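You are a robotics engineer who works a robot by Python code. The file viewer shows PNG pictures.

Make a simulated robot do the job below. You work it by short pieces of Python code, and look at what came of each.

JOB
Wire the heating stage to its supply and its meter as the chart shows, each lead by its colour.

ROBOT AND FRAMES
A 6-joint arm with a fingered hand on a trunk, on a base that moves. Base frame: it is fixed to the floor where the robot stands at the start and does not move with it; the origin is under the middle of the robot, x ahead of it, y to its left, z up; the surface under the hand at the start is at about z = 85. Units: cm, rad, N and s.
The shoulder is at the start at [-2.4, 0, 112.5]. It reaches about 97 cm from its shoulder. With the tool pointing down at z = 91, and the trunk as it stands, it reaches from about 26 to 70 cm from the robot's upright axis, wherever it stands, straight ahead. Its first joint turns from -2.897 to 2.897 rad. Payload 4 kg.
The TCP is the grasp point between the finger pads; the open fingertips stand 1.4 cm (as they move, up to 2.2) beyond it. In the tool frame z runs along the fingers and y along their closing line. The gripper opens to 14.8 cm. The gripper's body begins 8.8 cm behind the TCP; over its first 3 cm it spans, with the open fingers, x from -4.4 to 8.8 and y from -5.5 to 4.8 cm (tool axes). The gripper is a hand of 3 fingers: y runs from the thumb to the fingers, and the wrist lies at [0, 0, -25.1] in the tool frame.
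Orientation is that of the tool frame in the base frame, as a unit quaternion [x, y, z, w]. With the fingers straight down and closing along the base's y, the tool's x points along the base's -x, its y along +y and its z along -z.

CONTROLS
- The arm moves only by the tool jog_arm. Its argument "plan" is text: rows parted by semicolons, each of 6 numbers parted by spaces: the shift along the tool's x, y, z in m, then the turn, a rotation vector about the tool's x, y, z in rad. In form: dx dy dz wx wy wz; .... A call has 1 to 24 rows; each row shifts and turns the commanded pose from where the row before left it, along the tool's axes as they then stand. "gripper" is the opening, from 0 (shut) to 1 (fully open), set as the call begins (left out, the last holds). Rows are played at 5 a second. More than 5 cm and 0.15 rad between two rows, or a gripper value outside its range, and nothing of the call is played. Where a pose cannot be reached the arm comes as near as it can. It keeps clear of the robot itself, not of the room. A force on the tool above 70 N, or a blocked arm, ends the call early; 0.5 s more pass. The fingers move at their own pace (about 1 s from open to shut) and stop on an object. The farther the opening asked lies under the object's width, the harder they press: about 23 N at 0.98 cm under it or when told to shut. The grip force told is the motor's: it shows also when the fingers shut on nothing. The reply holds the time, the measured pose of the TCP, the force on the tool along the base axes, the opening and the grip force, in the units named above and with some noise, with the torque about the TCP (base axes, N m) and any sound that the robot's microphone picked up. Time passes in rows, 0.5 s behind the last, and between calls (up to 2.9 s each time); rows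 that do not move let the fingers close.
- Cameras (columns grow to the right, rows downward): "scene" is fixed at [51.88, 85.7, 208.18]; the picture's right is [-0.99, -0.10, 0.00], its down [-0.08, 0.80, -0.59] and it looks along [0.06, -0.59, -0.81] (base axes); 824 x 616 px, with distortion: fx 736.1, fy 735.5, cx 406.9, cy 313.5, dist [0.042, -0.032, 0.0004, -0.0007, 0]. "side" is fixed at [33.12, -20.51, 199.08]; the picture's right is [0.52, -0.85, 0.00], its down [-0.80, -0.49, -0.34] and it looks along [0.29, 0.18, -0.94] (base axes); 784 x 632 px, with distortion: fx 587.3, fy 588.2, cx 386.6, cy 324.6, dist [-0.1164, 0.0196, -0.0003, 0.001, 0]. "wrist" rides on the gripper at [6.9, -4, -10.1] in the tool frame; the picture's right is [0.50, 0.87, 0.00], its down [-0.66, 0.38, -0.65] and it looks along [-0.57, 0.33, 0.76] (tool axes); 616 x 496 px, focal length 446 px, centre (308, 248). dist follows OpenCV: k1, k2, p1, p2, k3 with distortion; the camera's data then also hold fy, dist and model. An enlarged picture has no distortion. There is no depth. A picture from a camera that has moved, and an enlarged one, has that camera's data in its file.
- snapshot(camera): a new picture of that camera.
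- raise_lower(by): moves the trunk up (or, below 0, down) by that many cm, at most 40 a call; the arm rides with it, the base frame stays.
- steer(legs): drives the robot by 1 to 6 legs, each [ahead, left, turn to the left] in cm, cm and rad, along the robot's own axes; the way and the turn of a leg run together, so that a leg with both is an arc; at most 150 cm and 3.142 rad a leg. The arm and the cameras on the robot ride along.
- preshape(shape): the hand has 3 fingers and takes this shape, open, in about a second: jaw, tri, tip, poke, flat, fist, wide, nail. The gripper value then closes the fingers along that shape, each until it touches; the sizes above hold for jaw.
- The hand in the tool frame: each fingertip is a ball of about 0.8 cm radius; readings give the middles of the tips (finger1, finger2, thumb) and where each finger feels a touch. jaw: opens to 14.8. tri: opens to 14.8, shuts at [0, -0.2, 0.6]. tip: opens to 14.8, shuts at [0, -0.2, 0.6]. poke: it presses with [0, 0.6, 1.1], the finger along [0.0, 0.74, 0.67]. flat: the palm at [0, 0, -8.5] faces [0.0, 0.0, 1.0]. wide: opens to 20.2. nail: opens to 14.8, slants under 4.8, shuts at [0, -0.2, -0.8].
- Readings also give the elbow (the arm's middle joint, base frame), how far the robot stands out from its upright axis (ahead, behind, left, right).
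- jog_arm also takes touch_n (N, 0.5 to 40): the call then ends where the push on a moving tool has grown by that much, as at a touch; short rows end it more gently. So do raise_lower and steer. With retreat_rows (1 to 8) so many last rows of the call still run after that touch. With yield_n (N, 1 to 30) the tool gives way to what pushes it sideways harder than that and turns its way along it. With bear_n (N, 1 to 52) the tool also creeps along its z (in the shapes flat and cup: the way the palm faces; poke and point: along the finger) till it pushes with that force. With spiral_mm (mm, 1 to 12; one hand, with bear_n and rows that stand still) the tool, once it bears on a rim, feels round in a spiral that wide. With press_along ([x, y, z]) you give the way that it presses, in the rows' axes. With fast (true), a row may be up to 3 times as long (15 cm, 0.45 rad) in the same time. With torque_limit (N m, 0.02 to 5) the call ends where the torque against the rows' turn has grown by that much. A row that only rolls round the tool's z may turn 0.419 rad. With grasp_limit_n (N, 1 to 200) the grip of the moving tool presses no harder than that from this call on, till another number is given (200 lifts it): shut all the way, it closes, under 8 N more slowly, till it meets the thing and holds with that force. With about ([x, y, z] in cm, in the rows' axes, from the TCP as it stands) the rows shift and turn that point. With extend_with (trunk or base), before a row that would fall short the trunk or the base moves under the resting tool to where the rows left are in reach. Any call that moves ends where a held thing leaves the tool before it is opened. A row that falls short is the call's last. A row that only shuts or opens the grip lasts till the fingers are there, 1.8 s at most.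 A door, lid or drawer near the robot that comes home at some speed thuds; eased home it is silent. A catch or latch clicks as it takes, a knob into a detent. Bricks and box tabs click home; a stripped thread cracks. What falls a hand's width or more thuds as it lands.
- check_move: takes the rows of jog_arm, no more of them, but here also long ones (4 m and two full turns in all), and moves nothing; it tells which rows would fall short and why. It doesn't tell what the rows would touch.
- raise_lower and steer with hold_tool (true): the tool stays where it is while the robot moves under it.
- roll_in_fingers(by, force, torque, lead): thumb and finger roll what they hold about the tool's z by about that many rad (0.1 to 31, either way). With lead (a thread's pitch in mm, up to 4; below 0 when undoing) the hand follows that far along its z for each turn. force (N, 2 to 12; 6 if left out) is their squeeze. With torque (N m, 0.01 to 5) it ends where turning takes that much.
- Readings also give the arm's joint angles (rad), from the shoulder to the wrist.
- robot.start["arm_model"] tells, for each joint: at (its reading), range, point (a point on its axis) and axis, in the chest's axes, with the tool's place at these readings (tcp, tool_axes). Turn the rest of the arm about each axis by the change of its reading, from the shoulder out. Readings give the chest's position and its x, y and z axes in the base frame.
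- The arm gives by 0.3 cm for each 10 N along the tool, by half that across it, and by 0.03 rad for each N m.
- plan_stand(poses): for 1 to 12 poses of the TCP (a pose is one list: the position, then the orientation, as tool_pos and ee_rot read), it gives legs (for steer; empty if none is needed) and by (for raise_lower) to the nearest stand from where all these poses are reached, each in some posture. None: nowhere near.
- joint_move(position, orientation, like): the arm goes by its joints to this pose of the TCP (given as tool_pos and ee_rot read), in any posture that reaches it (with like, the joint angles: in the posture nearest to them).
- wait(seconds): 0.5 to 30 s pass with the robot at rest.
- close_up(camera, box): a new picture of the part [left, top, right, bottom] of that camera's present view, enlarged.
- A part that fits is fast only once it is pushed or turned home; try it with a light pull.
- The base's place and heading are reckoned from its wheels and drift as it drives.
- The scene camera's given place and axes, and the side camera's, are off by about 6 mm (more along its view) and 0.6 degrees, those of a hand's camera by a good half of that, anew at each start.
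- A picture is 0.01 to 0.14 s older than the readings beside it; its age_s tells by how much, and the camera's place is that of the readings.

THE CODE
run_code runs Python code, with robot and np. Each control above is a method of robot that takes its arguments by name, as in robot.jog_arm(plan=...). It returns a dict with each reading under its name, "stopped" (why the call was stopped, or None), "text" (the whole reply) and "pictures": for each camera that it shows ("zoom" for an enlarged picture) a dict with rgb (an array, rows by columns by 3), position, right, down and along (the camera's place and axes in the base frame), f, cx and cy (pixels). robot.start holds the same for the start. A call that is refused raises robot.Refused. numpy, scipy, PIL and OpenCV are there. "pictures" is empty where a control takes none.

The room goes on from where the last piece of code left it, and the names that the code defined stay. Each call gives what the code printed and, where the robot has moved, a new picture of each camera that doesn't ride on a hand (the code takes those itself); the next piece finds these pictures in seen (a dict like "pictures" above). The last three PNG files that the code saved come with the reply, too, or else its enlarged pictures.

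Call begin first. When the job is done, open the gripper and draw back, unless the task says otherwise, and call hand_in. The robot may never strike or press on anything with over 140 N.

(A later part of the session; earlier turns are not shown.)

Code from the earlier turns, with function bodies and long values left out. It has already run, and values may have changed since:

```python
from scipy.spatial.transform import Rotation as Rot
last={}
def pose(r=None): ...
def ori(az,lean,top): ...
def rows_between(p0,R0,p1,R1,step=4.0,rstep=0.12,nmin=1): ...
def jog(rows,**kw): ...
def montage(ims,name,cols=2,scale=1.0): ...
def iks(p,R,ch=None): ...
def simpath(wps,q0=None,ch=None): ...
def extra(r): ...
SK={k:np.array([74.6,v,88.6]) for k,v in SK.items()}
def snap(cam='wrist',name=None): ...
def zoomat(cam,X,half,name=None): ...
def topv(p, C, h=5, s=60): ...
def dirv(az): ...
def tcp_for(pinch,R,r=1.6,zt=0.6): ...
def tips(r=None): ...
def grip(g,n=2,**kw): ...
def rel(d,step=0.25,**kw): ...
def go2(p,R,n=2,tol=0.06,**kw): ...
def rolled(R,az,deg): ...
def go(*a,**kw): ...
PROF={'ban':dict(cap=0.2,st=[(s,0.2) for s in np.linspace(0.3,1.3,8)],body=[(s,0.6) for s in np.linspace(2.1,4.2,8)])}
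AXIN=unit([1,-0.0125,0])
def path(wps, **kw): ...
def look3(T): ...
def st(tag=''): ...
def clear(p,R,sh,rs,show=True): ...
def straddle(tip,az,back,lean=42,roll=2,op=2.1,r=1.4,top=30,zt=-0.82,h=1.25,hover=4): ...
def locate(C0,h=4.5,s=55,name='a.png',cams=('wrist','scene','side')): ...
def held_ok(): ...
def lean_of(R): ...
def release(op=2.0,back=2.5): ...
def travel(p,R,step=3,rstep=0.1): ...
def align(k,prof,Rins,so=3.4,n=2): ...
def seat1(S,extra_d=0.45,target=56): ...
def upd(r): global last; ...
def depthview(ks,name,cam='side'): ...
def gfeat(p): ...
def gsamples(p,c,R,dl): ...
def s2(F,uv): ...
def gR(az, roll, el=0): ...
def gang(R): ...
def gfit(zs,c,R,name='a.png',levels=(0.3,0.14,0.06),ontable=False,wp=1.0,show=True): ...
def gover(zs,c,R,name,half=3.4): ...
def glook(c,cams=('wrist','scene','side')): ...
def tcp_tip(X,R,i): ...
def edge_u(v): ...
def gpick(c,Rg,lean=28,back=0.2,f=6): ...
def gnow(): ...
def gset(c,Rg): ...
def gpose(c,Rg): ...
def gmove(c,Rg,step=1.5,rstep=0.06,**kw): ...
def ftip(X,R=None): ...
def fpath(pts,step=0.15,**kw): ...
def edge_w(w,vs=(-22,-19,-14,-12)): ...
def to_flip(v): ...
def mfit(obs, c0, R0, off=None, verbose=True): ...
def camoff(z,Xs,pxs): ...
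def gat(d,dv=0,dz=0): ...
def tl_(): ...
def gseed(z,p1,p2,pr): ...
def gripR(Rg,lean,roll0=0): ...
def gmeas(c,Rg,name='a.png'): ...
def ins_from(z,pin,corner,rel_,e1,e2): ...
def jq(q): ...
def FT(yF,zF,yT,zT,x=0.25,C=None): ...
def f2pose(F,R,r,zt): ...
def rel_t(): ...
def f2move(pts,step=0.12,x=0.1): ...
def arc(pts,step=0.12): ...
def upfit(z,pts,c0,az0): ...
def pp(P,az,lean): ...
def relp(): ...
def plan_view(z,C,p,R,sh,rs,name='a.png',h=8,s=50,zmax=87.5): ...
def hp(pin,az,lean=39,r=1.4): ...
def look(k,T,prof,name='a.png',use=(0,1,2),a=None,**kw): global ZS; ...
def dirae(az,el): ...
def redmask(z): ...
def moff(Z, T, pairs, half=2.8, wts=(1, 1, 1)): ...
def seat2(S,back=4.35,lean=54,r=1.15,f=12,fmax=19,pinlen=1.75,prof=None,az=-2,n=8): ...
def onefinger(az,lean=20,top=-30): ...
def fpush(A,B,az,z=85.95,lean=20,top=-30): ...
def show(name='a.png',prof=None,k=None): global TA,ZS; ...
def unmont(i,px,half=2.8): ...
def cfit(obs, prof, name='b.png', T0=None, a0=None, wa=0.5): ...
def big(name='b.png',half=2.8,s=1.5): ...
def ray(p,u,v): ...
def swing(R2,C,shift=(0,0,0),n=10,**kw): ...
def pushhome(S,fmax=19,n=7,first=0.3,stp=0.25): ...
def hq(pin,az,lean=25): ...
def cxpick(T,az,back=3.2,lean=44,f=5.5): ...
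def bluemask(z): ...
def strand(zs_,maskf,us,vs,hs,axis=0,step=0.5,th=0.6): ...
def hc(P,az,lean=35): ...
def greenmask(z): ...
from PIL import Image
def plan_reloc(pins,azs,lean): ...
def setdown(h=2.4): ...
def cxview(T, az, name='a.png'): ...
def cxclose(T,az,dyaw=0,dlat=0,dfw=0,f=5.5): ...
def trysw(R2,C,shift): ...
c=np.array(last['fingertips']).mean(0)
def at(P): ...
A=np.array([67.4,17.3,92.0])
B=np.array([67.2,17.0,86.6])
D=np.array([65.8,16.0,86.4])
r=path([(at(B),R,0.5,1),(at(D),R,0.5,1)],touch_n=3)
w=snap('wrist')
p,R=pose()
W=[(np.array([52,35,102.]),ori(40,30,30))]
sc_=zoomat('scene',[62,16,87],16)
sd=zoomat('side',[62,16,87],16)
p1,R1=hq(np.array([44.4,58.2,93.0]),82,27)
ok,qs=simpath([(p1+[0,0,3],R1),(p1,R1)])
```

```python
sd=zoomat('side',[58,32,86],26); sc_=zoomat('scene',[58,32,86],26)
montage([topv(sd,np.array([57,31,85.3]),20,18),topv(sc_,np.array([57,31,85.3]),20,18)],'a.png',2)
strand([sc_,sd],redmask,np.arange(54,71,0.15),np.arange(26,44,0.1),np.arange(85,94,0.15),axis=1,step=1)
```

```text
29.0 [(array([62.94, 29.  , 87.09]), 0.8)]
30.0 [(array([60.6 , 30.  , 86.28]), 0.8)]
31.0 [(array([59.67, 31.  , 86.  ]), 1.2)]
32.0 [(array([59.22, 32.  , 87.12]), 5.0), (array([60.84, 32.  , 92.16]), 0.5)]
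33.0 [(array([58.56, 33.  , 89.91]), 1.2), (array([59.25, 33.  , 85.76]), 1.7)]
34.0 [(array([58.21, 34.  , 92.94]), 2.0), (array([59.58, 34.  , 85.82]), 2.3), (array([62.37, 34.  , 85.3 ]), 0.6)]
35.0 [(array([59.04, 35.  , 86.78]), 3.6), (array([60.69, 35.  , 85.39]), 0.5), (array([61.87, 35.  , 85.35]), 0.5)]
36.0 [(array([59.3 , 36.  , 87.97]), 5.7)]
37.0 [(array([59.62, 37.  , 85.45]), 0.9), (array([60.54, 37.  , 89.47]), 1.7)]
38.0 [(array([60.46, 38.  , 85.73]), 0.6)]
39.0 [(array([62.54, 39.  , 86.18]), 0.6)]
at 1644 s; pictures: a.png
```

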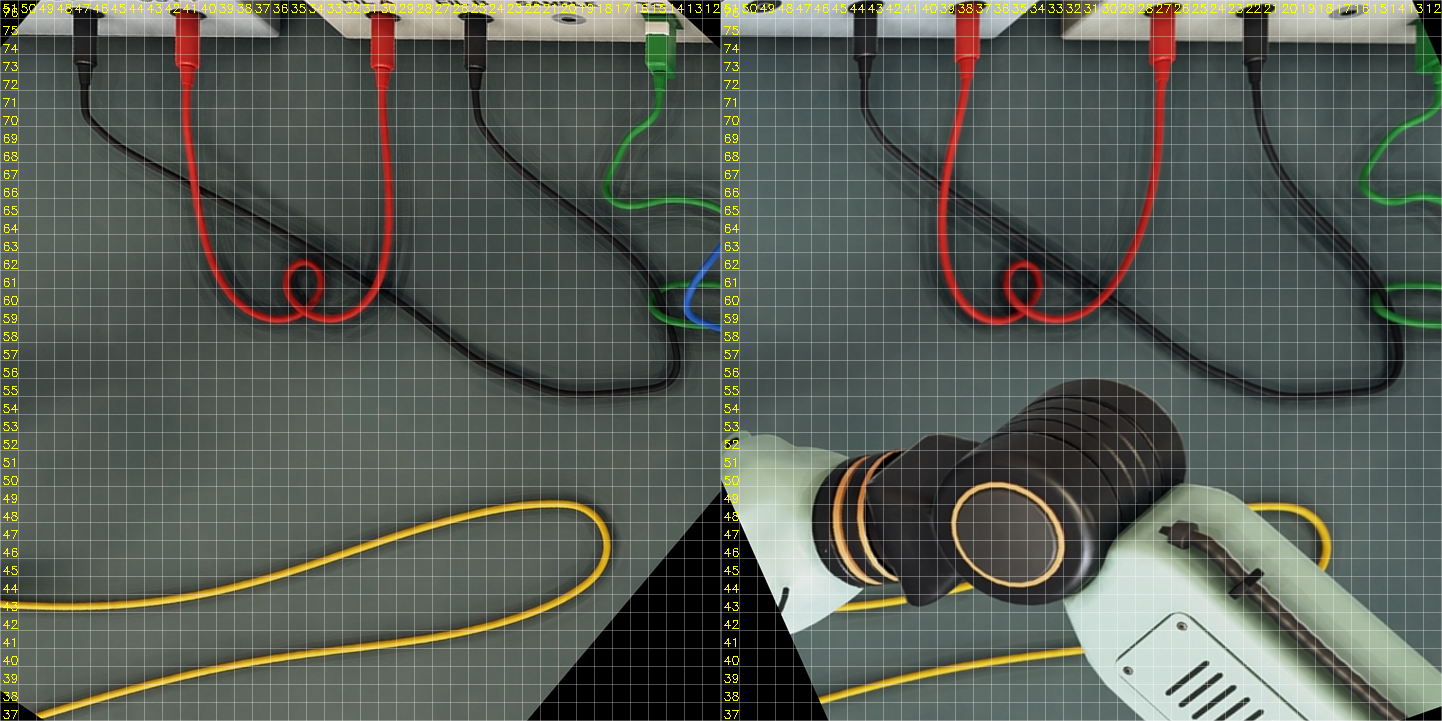

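```python
T=np.array([44.73,61.28,85.72]); az=81.7; lean=37
def hpl(P,a,l=37): return hp(np.array(P,float),a,l)
WY=[hpl((49,54,88.9),45),hpl((52,46,88.9),-10),hpl((52.5,36,88.9),-45),hpl((52,26,88.9),-45),hpl((53,21,88.9),-15),hpl((57,22.3,88.9),0),hpl((61.2,23.2,88.3),0),hpl((61.9,23.2,86.9),0)]
ok,qs=simpath([hpl((44.3,58.2,88.6),az)]+WY); print(ok,qs[-1],np.abs(np.diff(qs,axis=0)).max(),qs[:,5].min(),qs.min(0),qs.max(0))
grip(2.5/14.8,6,grasp_limit_n=200)
Tq=T-3.2*dirv(az)+3.2*dirv(az+2)
straddle(Tq,az+2,3.2,lean=lean,roll=1,op=2.5,r=1.55,h=1.25)
cxview(T,az)
```

```text
True [-0.13  0.15  0.    1.69 -0.23  0.42  1.35] 0.09351513373062637 0.41332257828550695 [-0.75 -0.07  0.    1.35 -0.91  0.41 -0.09] [-0.13  0.26  0.    1.95  0.5   1.18  2.83]
grip 2.44 0.1 [[1.79, 0.9, -0.79], [-1.85, 1.0, -0.8], [0.04, -2.06, -0.79]] F [-0.09  0.04 -0.08] []
clear box 24.93 f21 table 0.01 f20
go2 err [-0.01  0.08 -0.  ] ang 0.006 F [ 0.35 -0.41 -0.6 ] []
STOP stopped in row 12: the force on the tool changed by as much as was asked; the commanded pose now lies on the row's line, as far along as the tool got
[[44.35 60.25  2.78]
 [45.94 57.56  0.91]
 [42.38 58.05  1.01]] ['touch: [-, [-4.02, 1.8, -0.8], -]']
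tips (back,right,z) [(1.08, -0.23, 2.78), (3.51, 1.73, 0.91), (3.53, -1.86, 1.01)]
at 1652 s; pictures: scene, side, a.png
```

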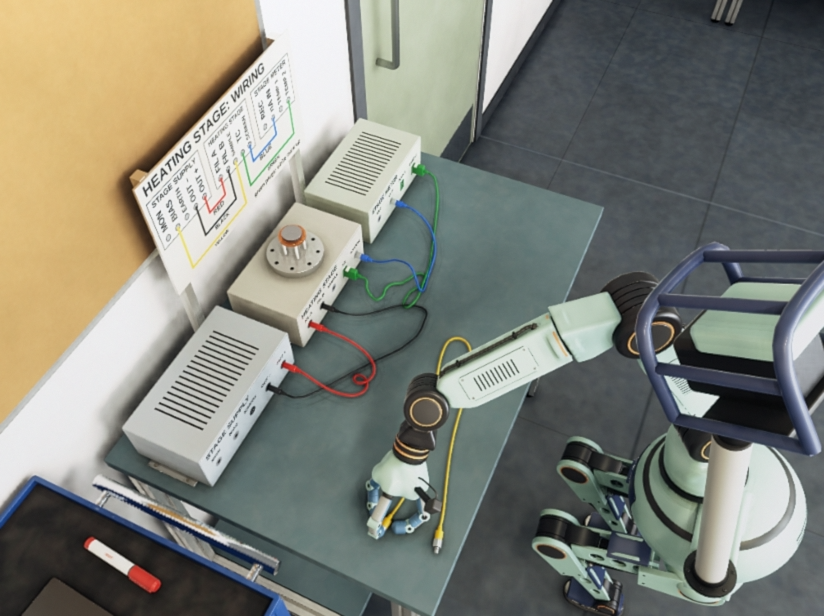

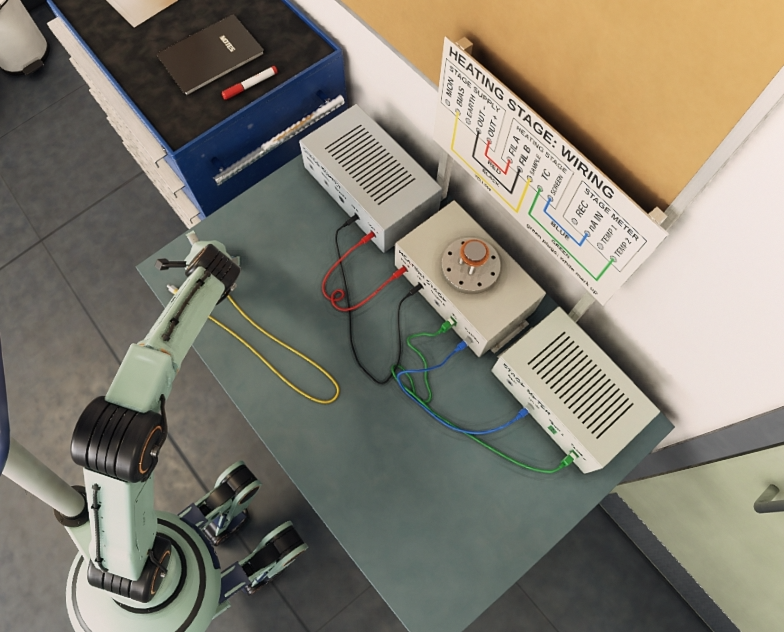

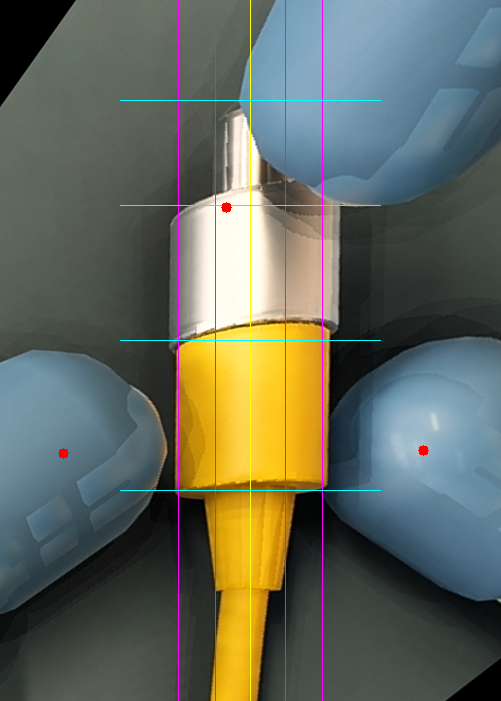

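```python
Z=cxclose(T,az,dyaw=-1.5,dlat=0.08,dfw=0.12)
```

```text
STOP stopped in row 5: the force on the tool changed by as much as was asked; the commanded pose now lies on the row's line, as far along as the tool got
bear [44.61 59.31 85.84] [[1.59, 0.89, -0.81], [-1.43, 0.86, -0.77], [0.0, -1.77, -0.82]] [87.58 85.96 85.99] [-0.08 -0.28  4.19] 0.1 ['touch: [-, [-3.8, 1.73, -0.78], [-0.51, -4.17, -0.74]]']
grip 1.32 5.5 [[0.99, 0.61, -1.0], [-1.29, 0.71, -0.8], [0.03, -1.36, -0.93]] F [-0.15 -0.02  4.26] ['touch: [[0.39, 0.32, -0.31], [-1.02, 0.26, -0.26], [-0.59, -0.88, -0.42]]']
tips (back,right,z) [(1.67, 0.16, 2.38), (3.09, 1.38, 1.05), (3.1, -1.07, 1.25)]
lifted t 1660.2 tip [44.74 61.39 87.9 ] op 1.31 2.9 F [-0.22 -1.23 -0.2 ] [[0.6, 0.14, -0.21], [-1.0, 0.17, -0.52], [-0.45, -0.97, -0.62]] None
[[1.03, 0.56, -0.85], [-1.15, 0.64, -0.86], [0.03, -1.36, -0.93]]
at 1660 s; pictures: scene, side, b.png, a.png
```

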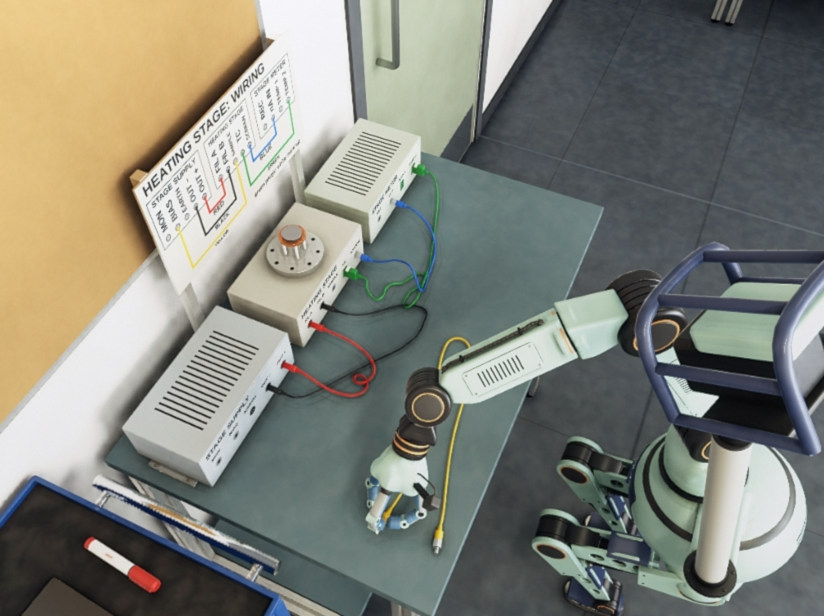

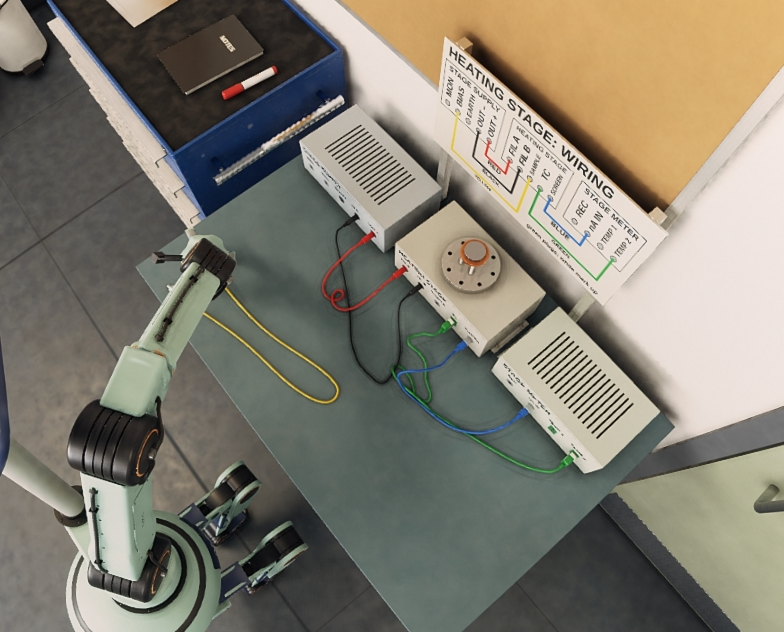

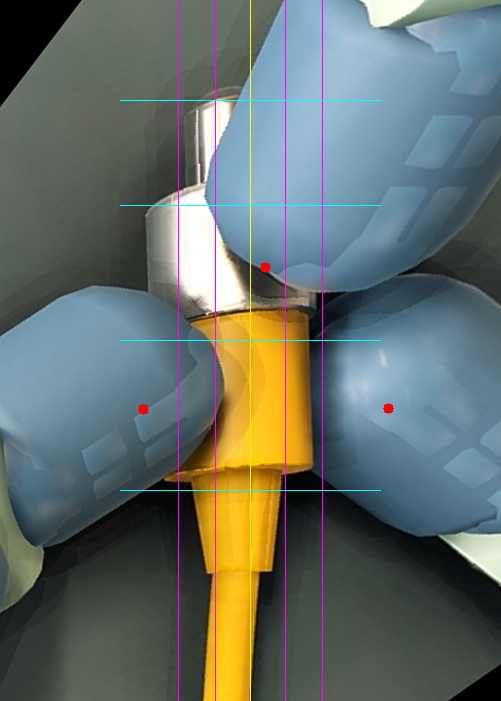

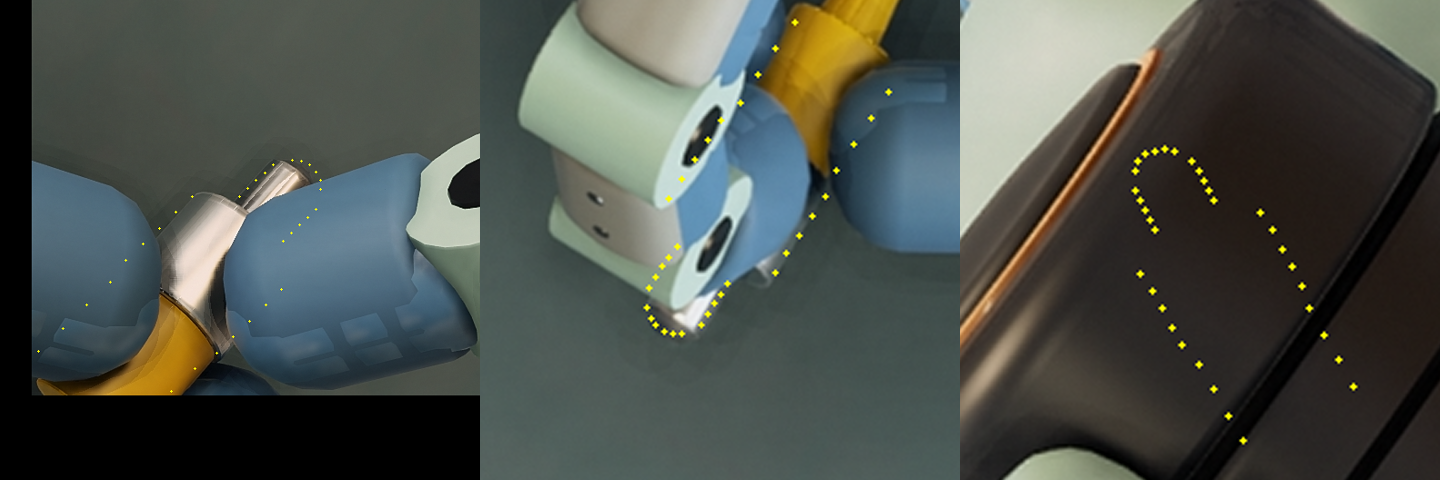

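```python
WY=[hpl((49,54,88.1),45),hpl((52,46,88.1),-5),hpl((52.5,36,88.1),-35),hpl((52,26,88.1),-35),hpl((53,21,88.3),-12),hpl((57,22.3,88.5),0),hpl((61.2,23.2,88.0),0),hpl((61.9,23.2,86.9),0)]
path([(p,R,2.2,0.13) for p,R in WY[:3]]); st('half'); held_ok()
path([(p,R,2.2,0.13) for p,R in WY[3:]]); st('there'); held_ok()
r=rel([0,0,-0.9],step=0.2,touch_n=2.5,quiet=True); st('down')
Z=show('a.png',PROF['cx'])
```

```text
half t 1664.0 tip [54.96 34.35 87.59] op 1.28 2.3 F [-0.19  0.25  0.3 ] [None, [-1.05, 0.06, -0.36], [-0.37, -0.97, -0.75]] None
there t 1667.2 tip [64.99 23.25 86.74] op 1.28 2.7 F [ 1.17  0.29 -1.  ] [None, [-1.03, 0.13, -0.31], [-0.36, -0.96, -0.65]] None
down t 1668.5 tip [65.04 23.29 85.75] op 1.25 2.4 F [ 0.32  0.   -0.3 ] [None, [-0.94, 0.14, -0.29], [-0.32, -0.93, -0.43]] None
at 1669 s; pictures: scene, side, a.png
```

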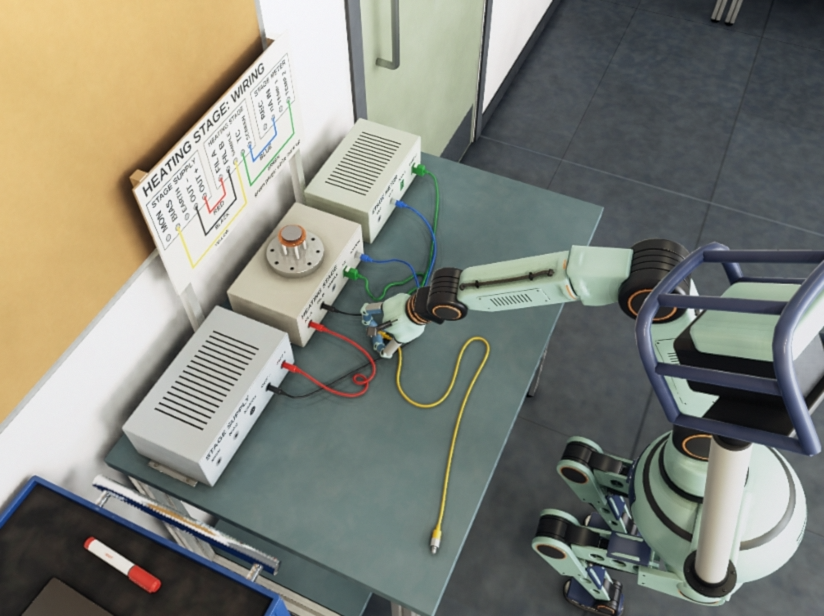

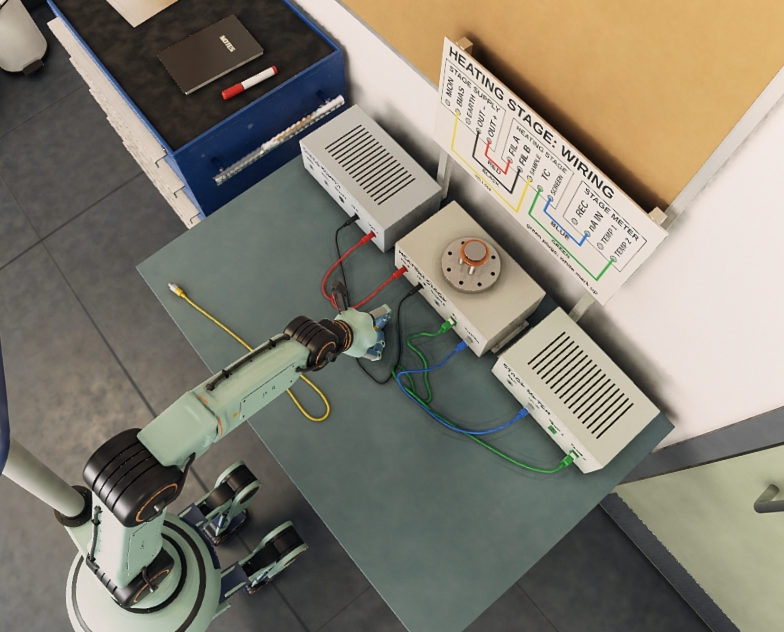

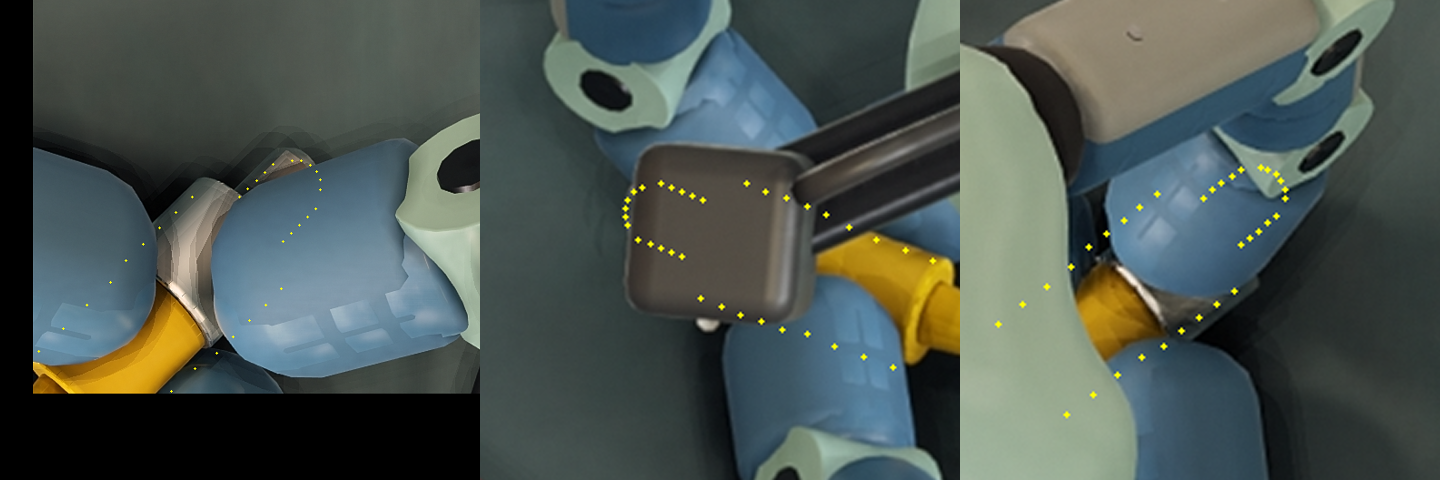

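```python
grip(2.6/14.8,4,grasp_limit_n=200)
p,R=pose(); path([(p+[0,0,1.5],R,0.5,1),(p+[-1,0,6],R,1.5,1)])
grip(7.5/14.8,4)
zz=locate([63,23.3,85.72],h=4,s=62)
sc_=zoomat('scene',[58,26,86],16); Image.fromarray(sc_['rgb']).save('b.png')
```

```text
grip 2.73 0.1 [[1.76, 1.03, -0.75], [-1.85, 1.22, -0.81], [-0.02, -2.06, -0.92]] F [0.37 0.6  1.61] ['touch: [-, [-4.29, 1.97, -0.84], -]']
grip 7.57 0.1 [[3.91, 2.35, 0.57], [-4.07, 2.29, 0.57], [0.0, -4.59, 0.52]] F [0.18 0.01 0.16] []
at 1674 s; pictures: scene, side, a.png, b.png
```

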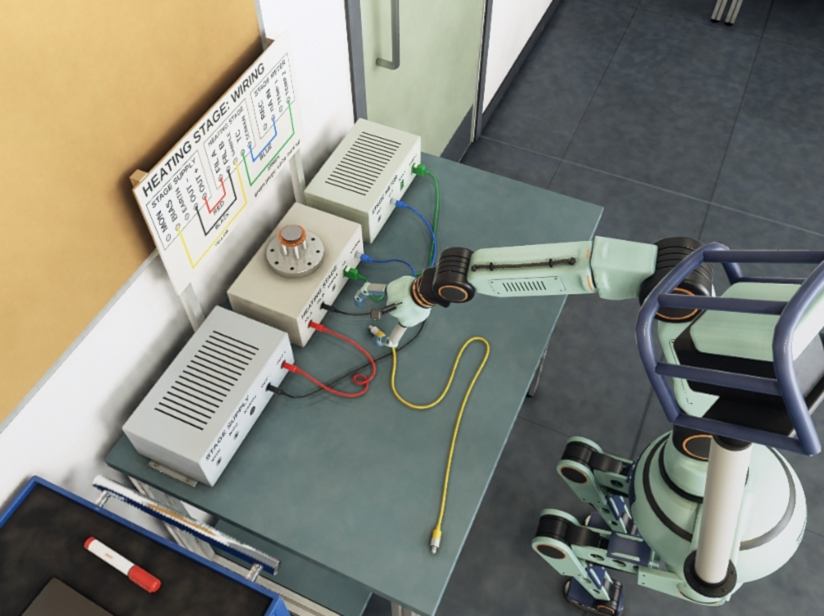

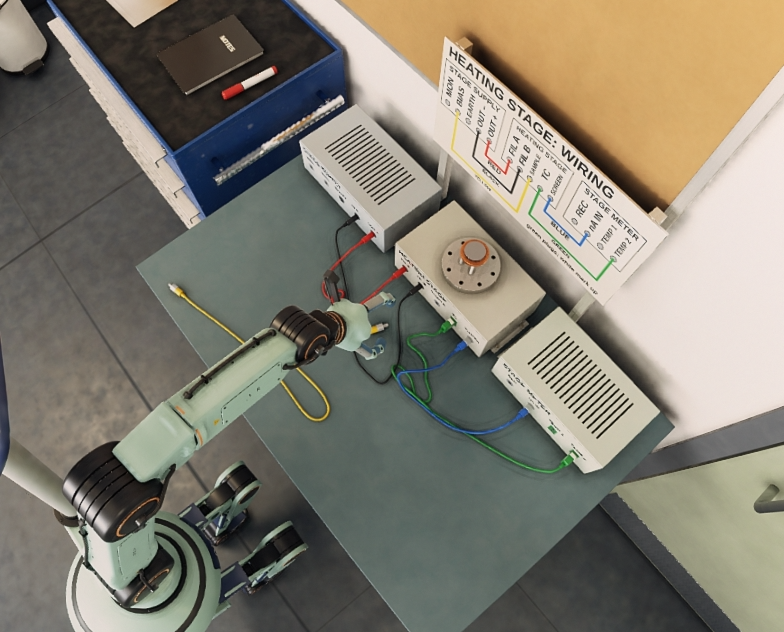

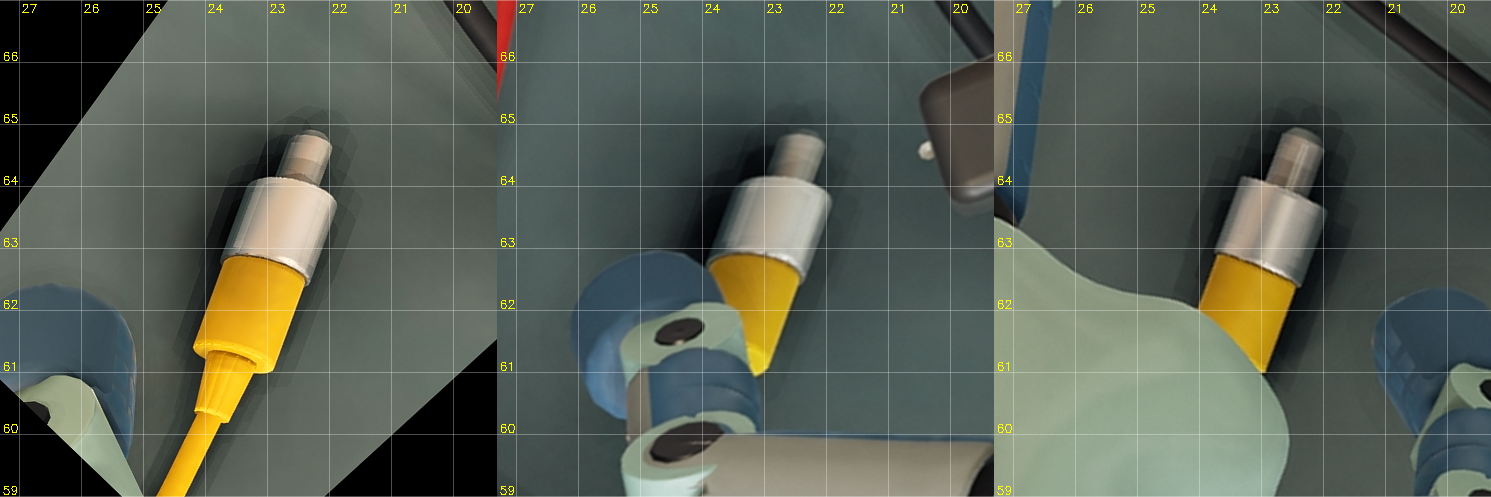

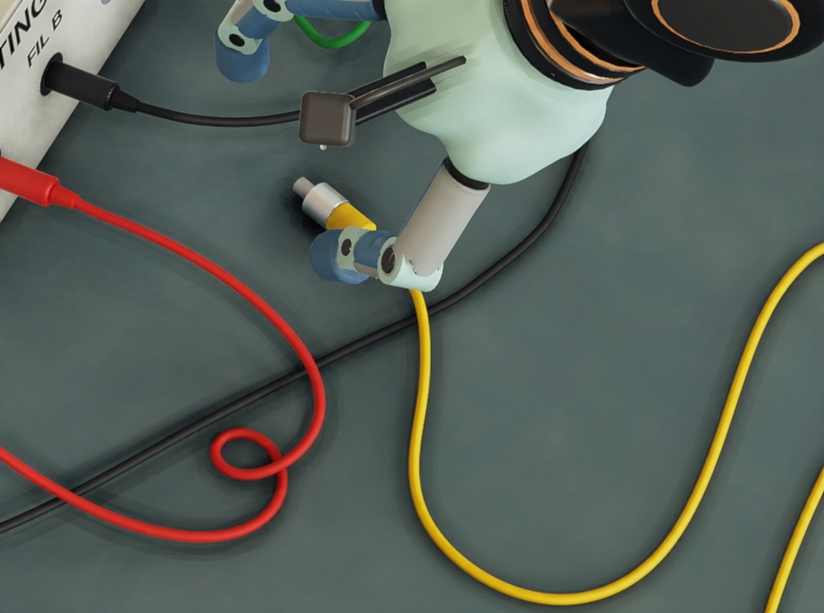

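```python
S=SK['SAMPLE']
for roll in [0,-8,-14]:
  for azh in [-5,0,6]:
    W=[]
    for lean_ in [45,51,56,62]:
        R=rolled(ori(azh,lean_,30),0,roll); W.append((tcp_for(S-2.7*AXIN+[0,0,0.4],R,1.4,-0.82),R))
    ok,qs=simpath(W); print(roll,azh,ok,qs[-1],np.abs(np.diff(qs,axis=0)).max().round(2),qs[:,5].min().round(2))
T=np.array([64.92,22.25,85.72]); az=-19.5
ok,qs=simpath([hp(T-3.4*dirv(az)+[0,0,0.5],az)]); print(ok,qs[-1])
grip(2.5/14.8,6,grasp_limit_n=200)
Tq=T-3.4*dirv(az)+3.4*dirv(az+0.5)
straddle(Tq,az+0.5,3.4,lean=39,roll=1,op=2.5,r=1.55,h=1.25)
cxview(T,az)
```

```text
0 -5 False [-0.07  0.28  0.    1.62 -1.92  0.15  3.03] 0.4 0.14
0 0 False [-0.03  0.28  0.    1.63 -2.64  0.07  3.7 ] 1.12 0.03
0 6 True [ 0.01  0.28  0.    1.65  2.39  0.15 -1.4 ] 0.54 0.1
-8 -5 False [-0.1   0.29  0.    1.65 -2.05  0.28  3.05] 0.26 0.25
-8 0 False [-0.07  0.28  0.    1.65 -2.31  0.18  3.26] 0.41 0.14
-8 6 False [-0.02  0.28  0.    1.62 -3.04  0.04  3.92] 2.36 0.02
-14 -5 True [-0.13  0.3   0.    1.65 -2.    0.35  2.92] 0.21 0.33
-14 0 False [-0.09  0.29  0.    1.65 -2.14  0.24  3.  ] 0.26 0.22
-14 6 False [-0.05  0.28  0.    1.65 -2.52  0.12  3.32] 0.62 0.09
True [-0.25  0.19  0.    1.68 -0.79  0.57  2.19]
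grip 2.44 0.0 [[1.76, 0.98, -0.75], [-1.84, 1.04, -0.77], [-0.02, -1.98, -0.84]] F [ 0.14 -0.04  0.02] []
clear box 8.87 f10 table -0.04 f20
go2 err [ 0.05 -0.09 -0.13] ang 0.009 F [-0.29  0.54  0.8 ] []
STOP stopped in row 10: the force on the tool changed by as much as was asked; the commanded pose now lies on the row's line, as far along as the tool got
[[63.75 22.78  2.95]
 [60.91 21.83  1.06]
 [62.04 25.17  1.15]] ['touch: [-, [-4.05, 1.76, -0.77], -]']
tips (back,right,z) [(1.28, -0.1, 2.95), (3.64, 1.74, 1.06), (3.69, -1.79, 1.15)]
at 1682 s; pictures: scene, side, a.png
```

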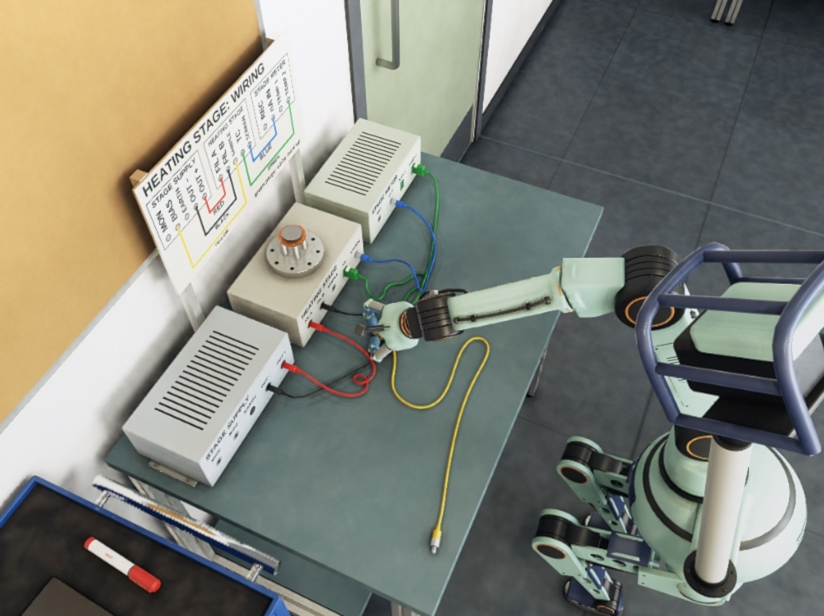

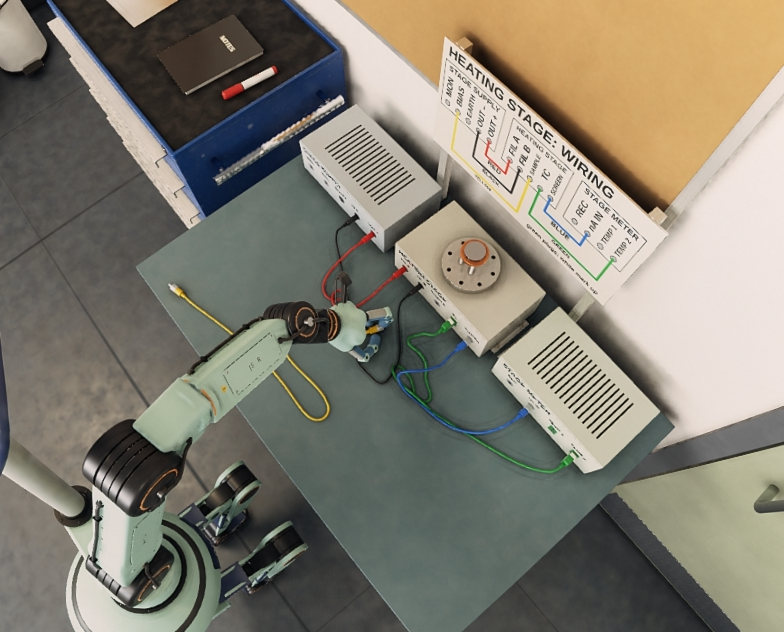

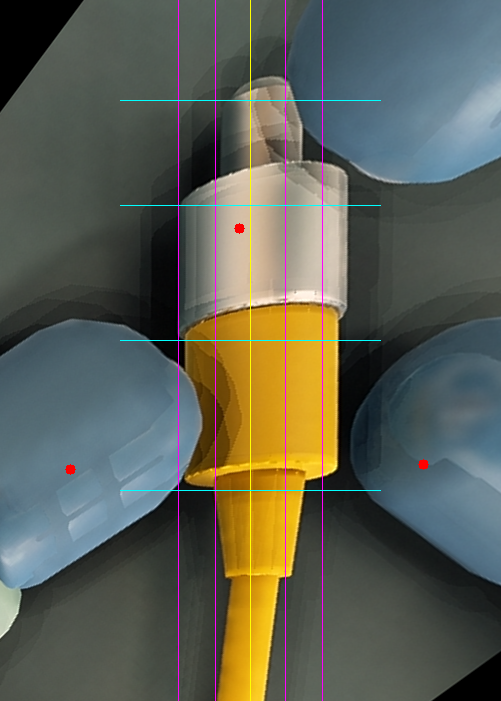

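```python
for roll in [14,8,-18,-22]:
  for azh in [-3,0,4]:
    W=[]
    for lean_ in [45,51,56,62]:
        R=rolled(ori(azh,lean_,30),0,roll); W.append((tcp_for(S-2.7*AXIN+[0,0,0.4],R,1.4,-0.82),R))
    ok,qs=simpath(W); print(roll,azh,ok,qs[-1],np.abs(np.diff(qs,axis=0)).max().round(2),qs[:,5].min().round(2))
def cxadj(T,az,dyaw=0,dlat=0,dfw=0):
    d=dirv(az); rt=np.array([d[1],-d[0],0])
    p,R=pose(); C=tips()[1:].mean(0); Q=Rot.from_euler('z',dyaw,degrees=True).as_matrix()
    p2=C+Q@(p-C)+dlat*rt+dfw*d
    path([(p+[0,0,0.35],R,0.5,1),(p2+[0,0,0.35],Q@R,0.2,0.04)])
    p,R=pose(); jog(rows_between(p,R,p-[0,0,0.5],R,0.12),touch_n=3); cxview(T,az)
cxadj(T,az,dlat=-0.1,dfw=-0.08)
```

```text
14 -3 True [ 0.01  0.28  0.    1.66  2.59  0.14 -1.31] 0.58 0.1
14 0 True [ 0.03  0.28  0.    1.66  2.34  0.2  -1.09] 0.36 0.16
14 4 True [ 0.06  0.29  0.    1.66  2.15  0.28 -0.95] 0.26 0.25
8 -3 False [-0.02  0.28  0.    1.63  3.01  0.06 -1.81] 1.7 0.02
8 0 True [ 0.    0.28  0.    1.66  2.64  0.14 -1.48] 0.65 0.08
8 4 True [ 0.03  0.28  0.    1.66  2.27  0.21 -1.15] 0.35 0.17
-18 -3 True [-0.13  0.3   0.    1.65 -2.02  0.36  2.86] 0.2 0.34
-18 0 True [-0.11  0.29  0.    1.65 -2.08  0.29  2.89] 0.22 0.28
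-18 4 True [-0.08  0.28  0.    1.65 -2.18  0.2   2.95] 0.31 0.19
-22 -3 True [-0.15  0.31  0.    1.65 -2.01  0.4   2.8 ] 0.17 0.4
-22 0 True [-0.13  0.3   0.    1.65 -2.04  0.34  2.8 ] 0.19 0.33
-22 4 True [-0.1   0.29  0.    1.65 -2.1   0.25  2.81] 0.24 0.24
tips (back,right,z) [(1.2, 0.06, 2.88), (3.62, 1.74, 1.06), (3.6, -1.63, 1.07)]
at 1684 s; pictures: scene, side, a.png
```

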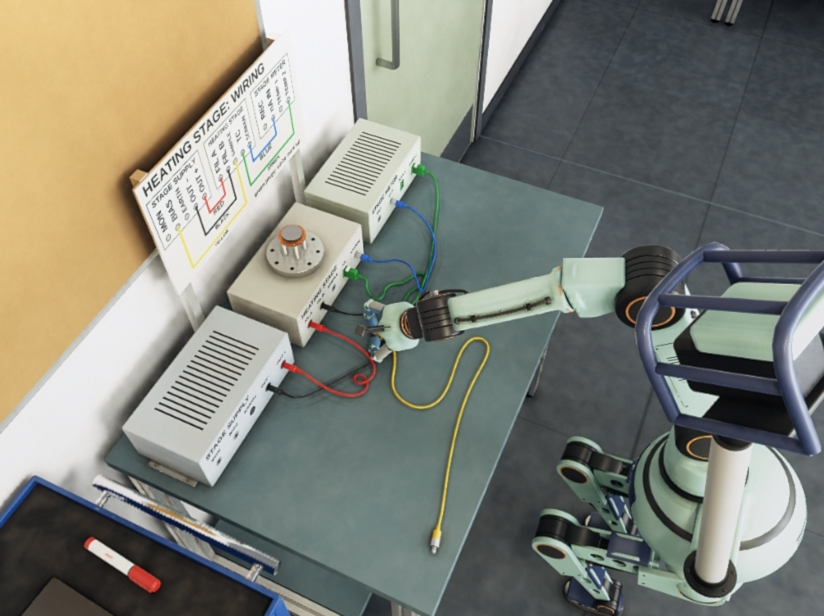

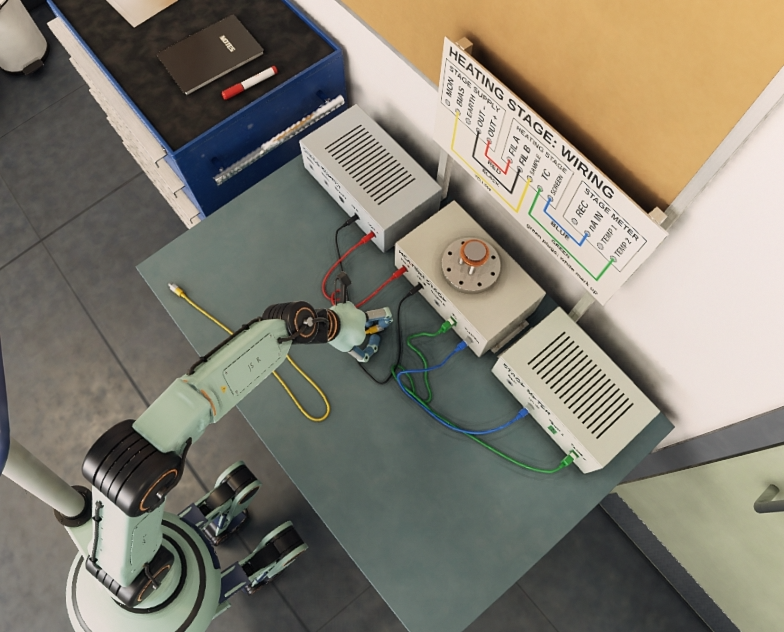

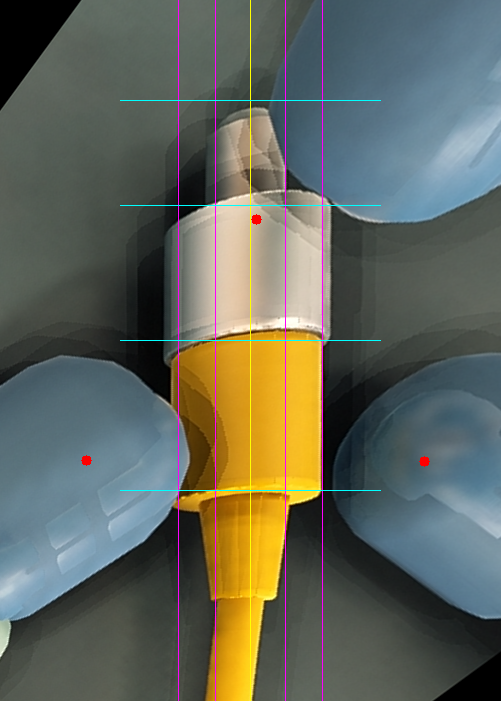

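```python
cxadj(T,az,dlat=-0.12)
```

```text
tips (back,right,z) [(1.17, -0.05, 2.92), (3.47, 1.72, 1.12), (3.58, -1.75, 1.12)]
at 1687 s; pictures: scene, side, a.png
```

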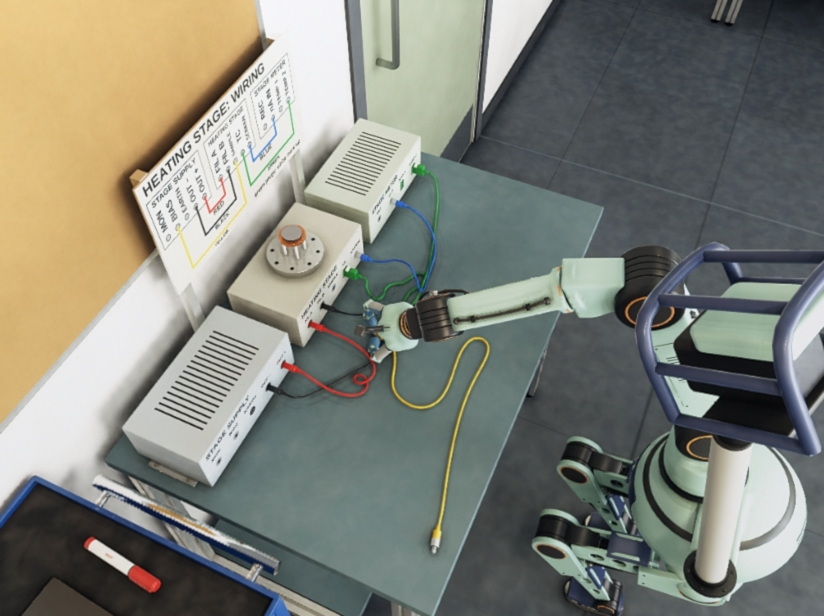

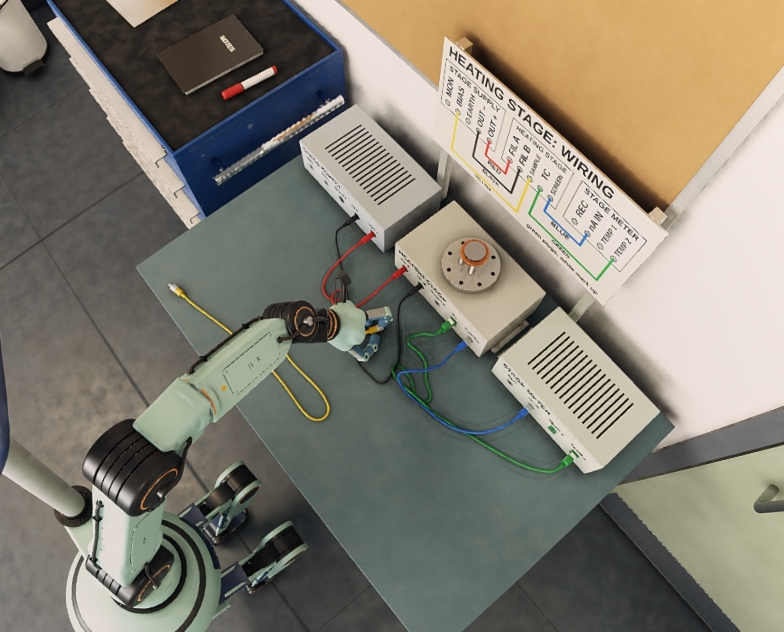

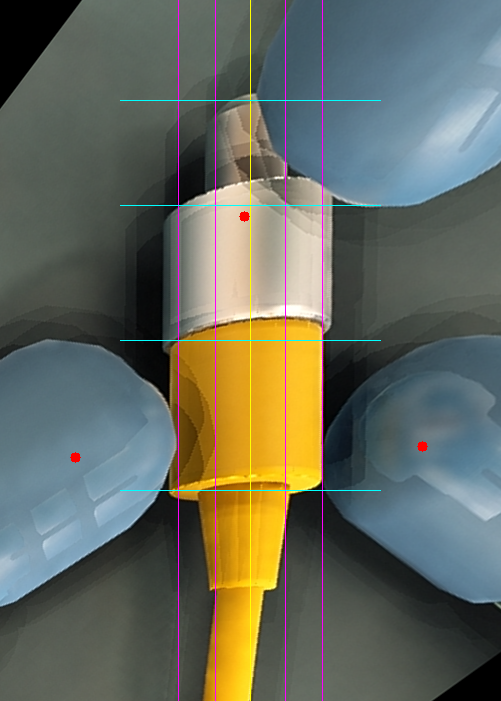

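```python
Z=cxclose(T,az)
```

```text
bear [62.67 23.   86.04] [[1.62, 0.86, -0.84], [-1.53, 0.9, -0.81], [0.01, -1.81, -0.94]] [87.85 86.09 86.23] [-0.47 -0.54  3.66] 0.1 ['touch: [-, [-3.81, 1.75, -0.78], [-0.5, -4.16, -0.77]]']
grip 1.06 5.2 [[0.86, 0.54, -1.02], [-1.07, 0.91, -0.84], [0.02, -1.39, -0.82]] F [-0.56 -0.26  3.9 ] ['touch: [[0.26, 0.3, -0.27], [-0.9, 0.31, -0.09], [-0.46, -0.92, -0.25]]']
tips (back,right,z) [(2.23, -0.05, 2.29), (3.26, 1.22, 1.18), (3.42, -1.32, 1.09)]
lifted t 1692.4 tip [65.16 22.27 88.1 ] op 1.05 3.6 F [ 0.44 -0.06  0.5 ] [[0.39, 0.34, -0.09], [-0.99, 0.24, -0.39], [-0.51, -0.91, -0.38]] None
[[0.95, 0.64, -0.95], [-1.02, 0.74, -0.79], [0.02, -1.39, -0.82]]
at 1692 s; pictures: scene, side, b.png, a.png
```

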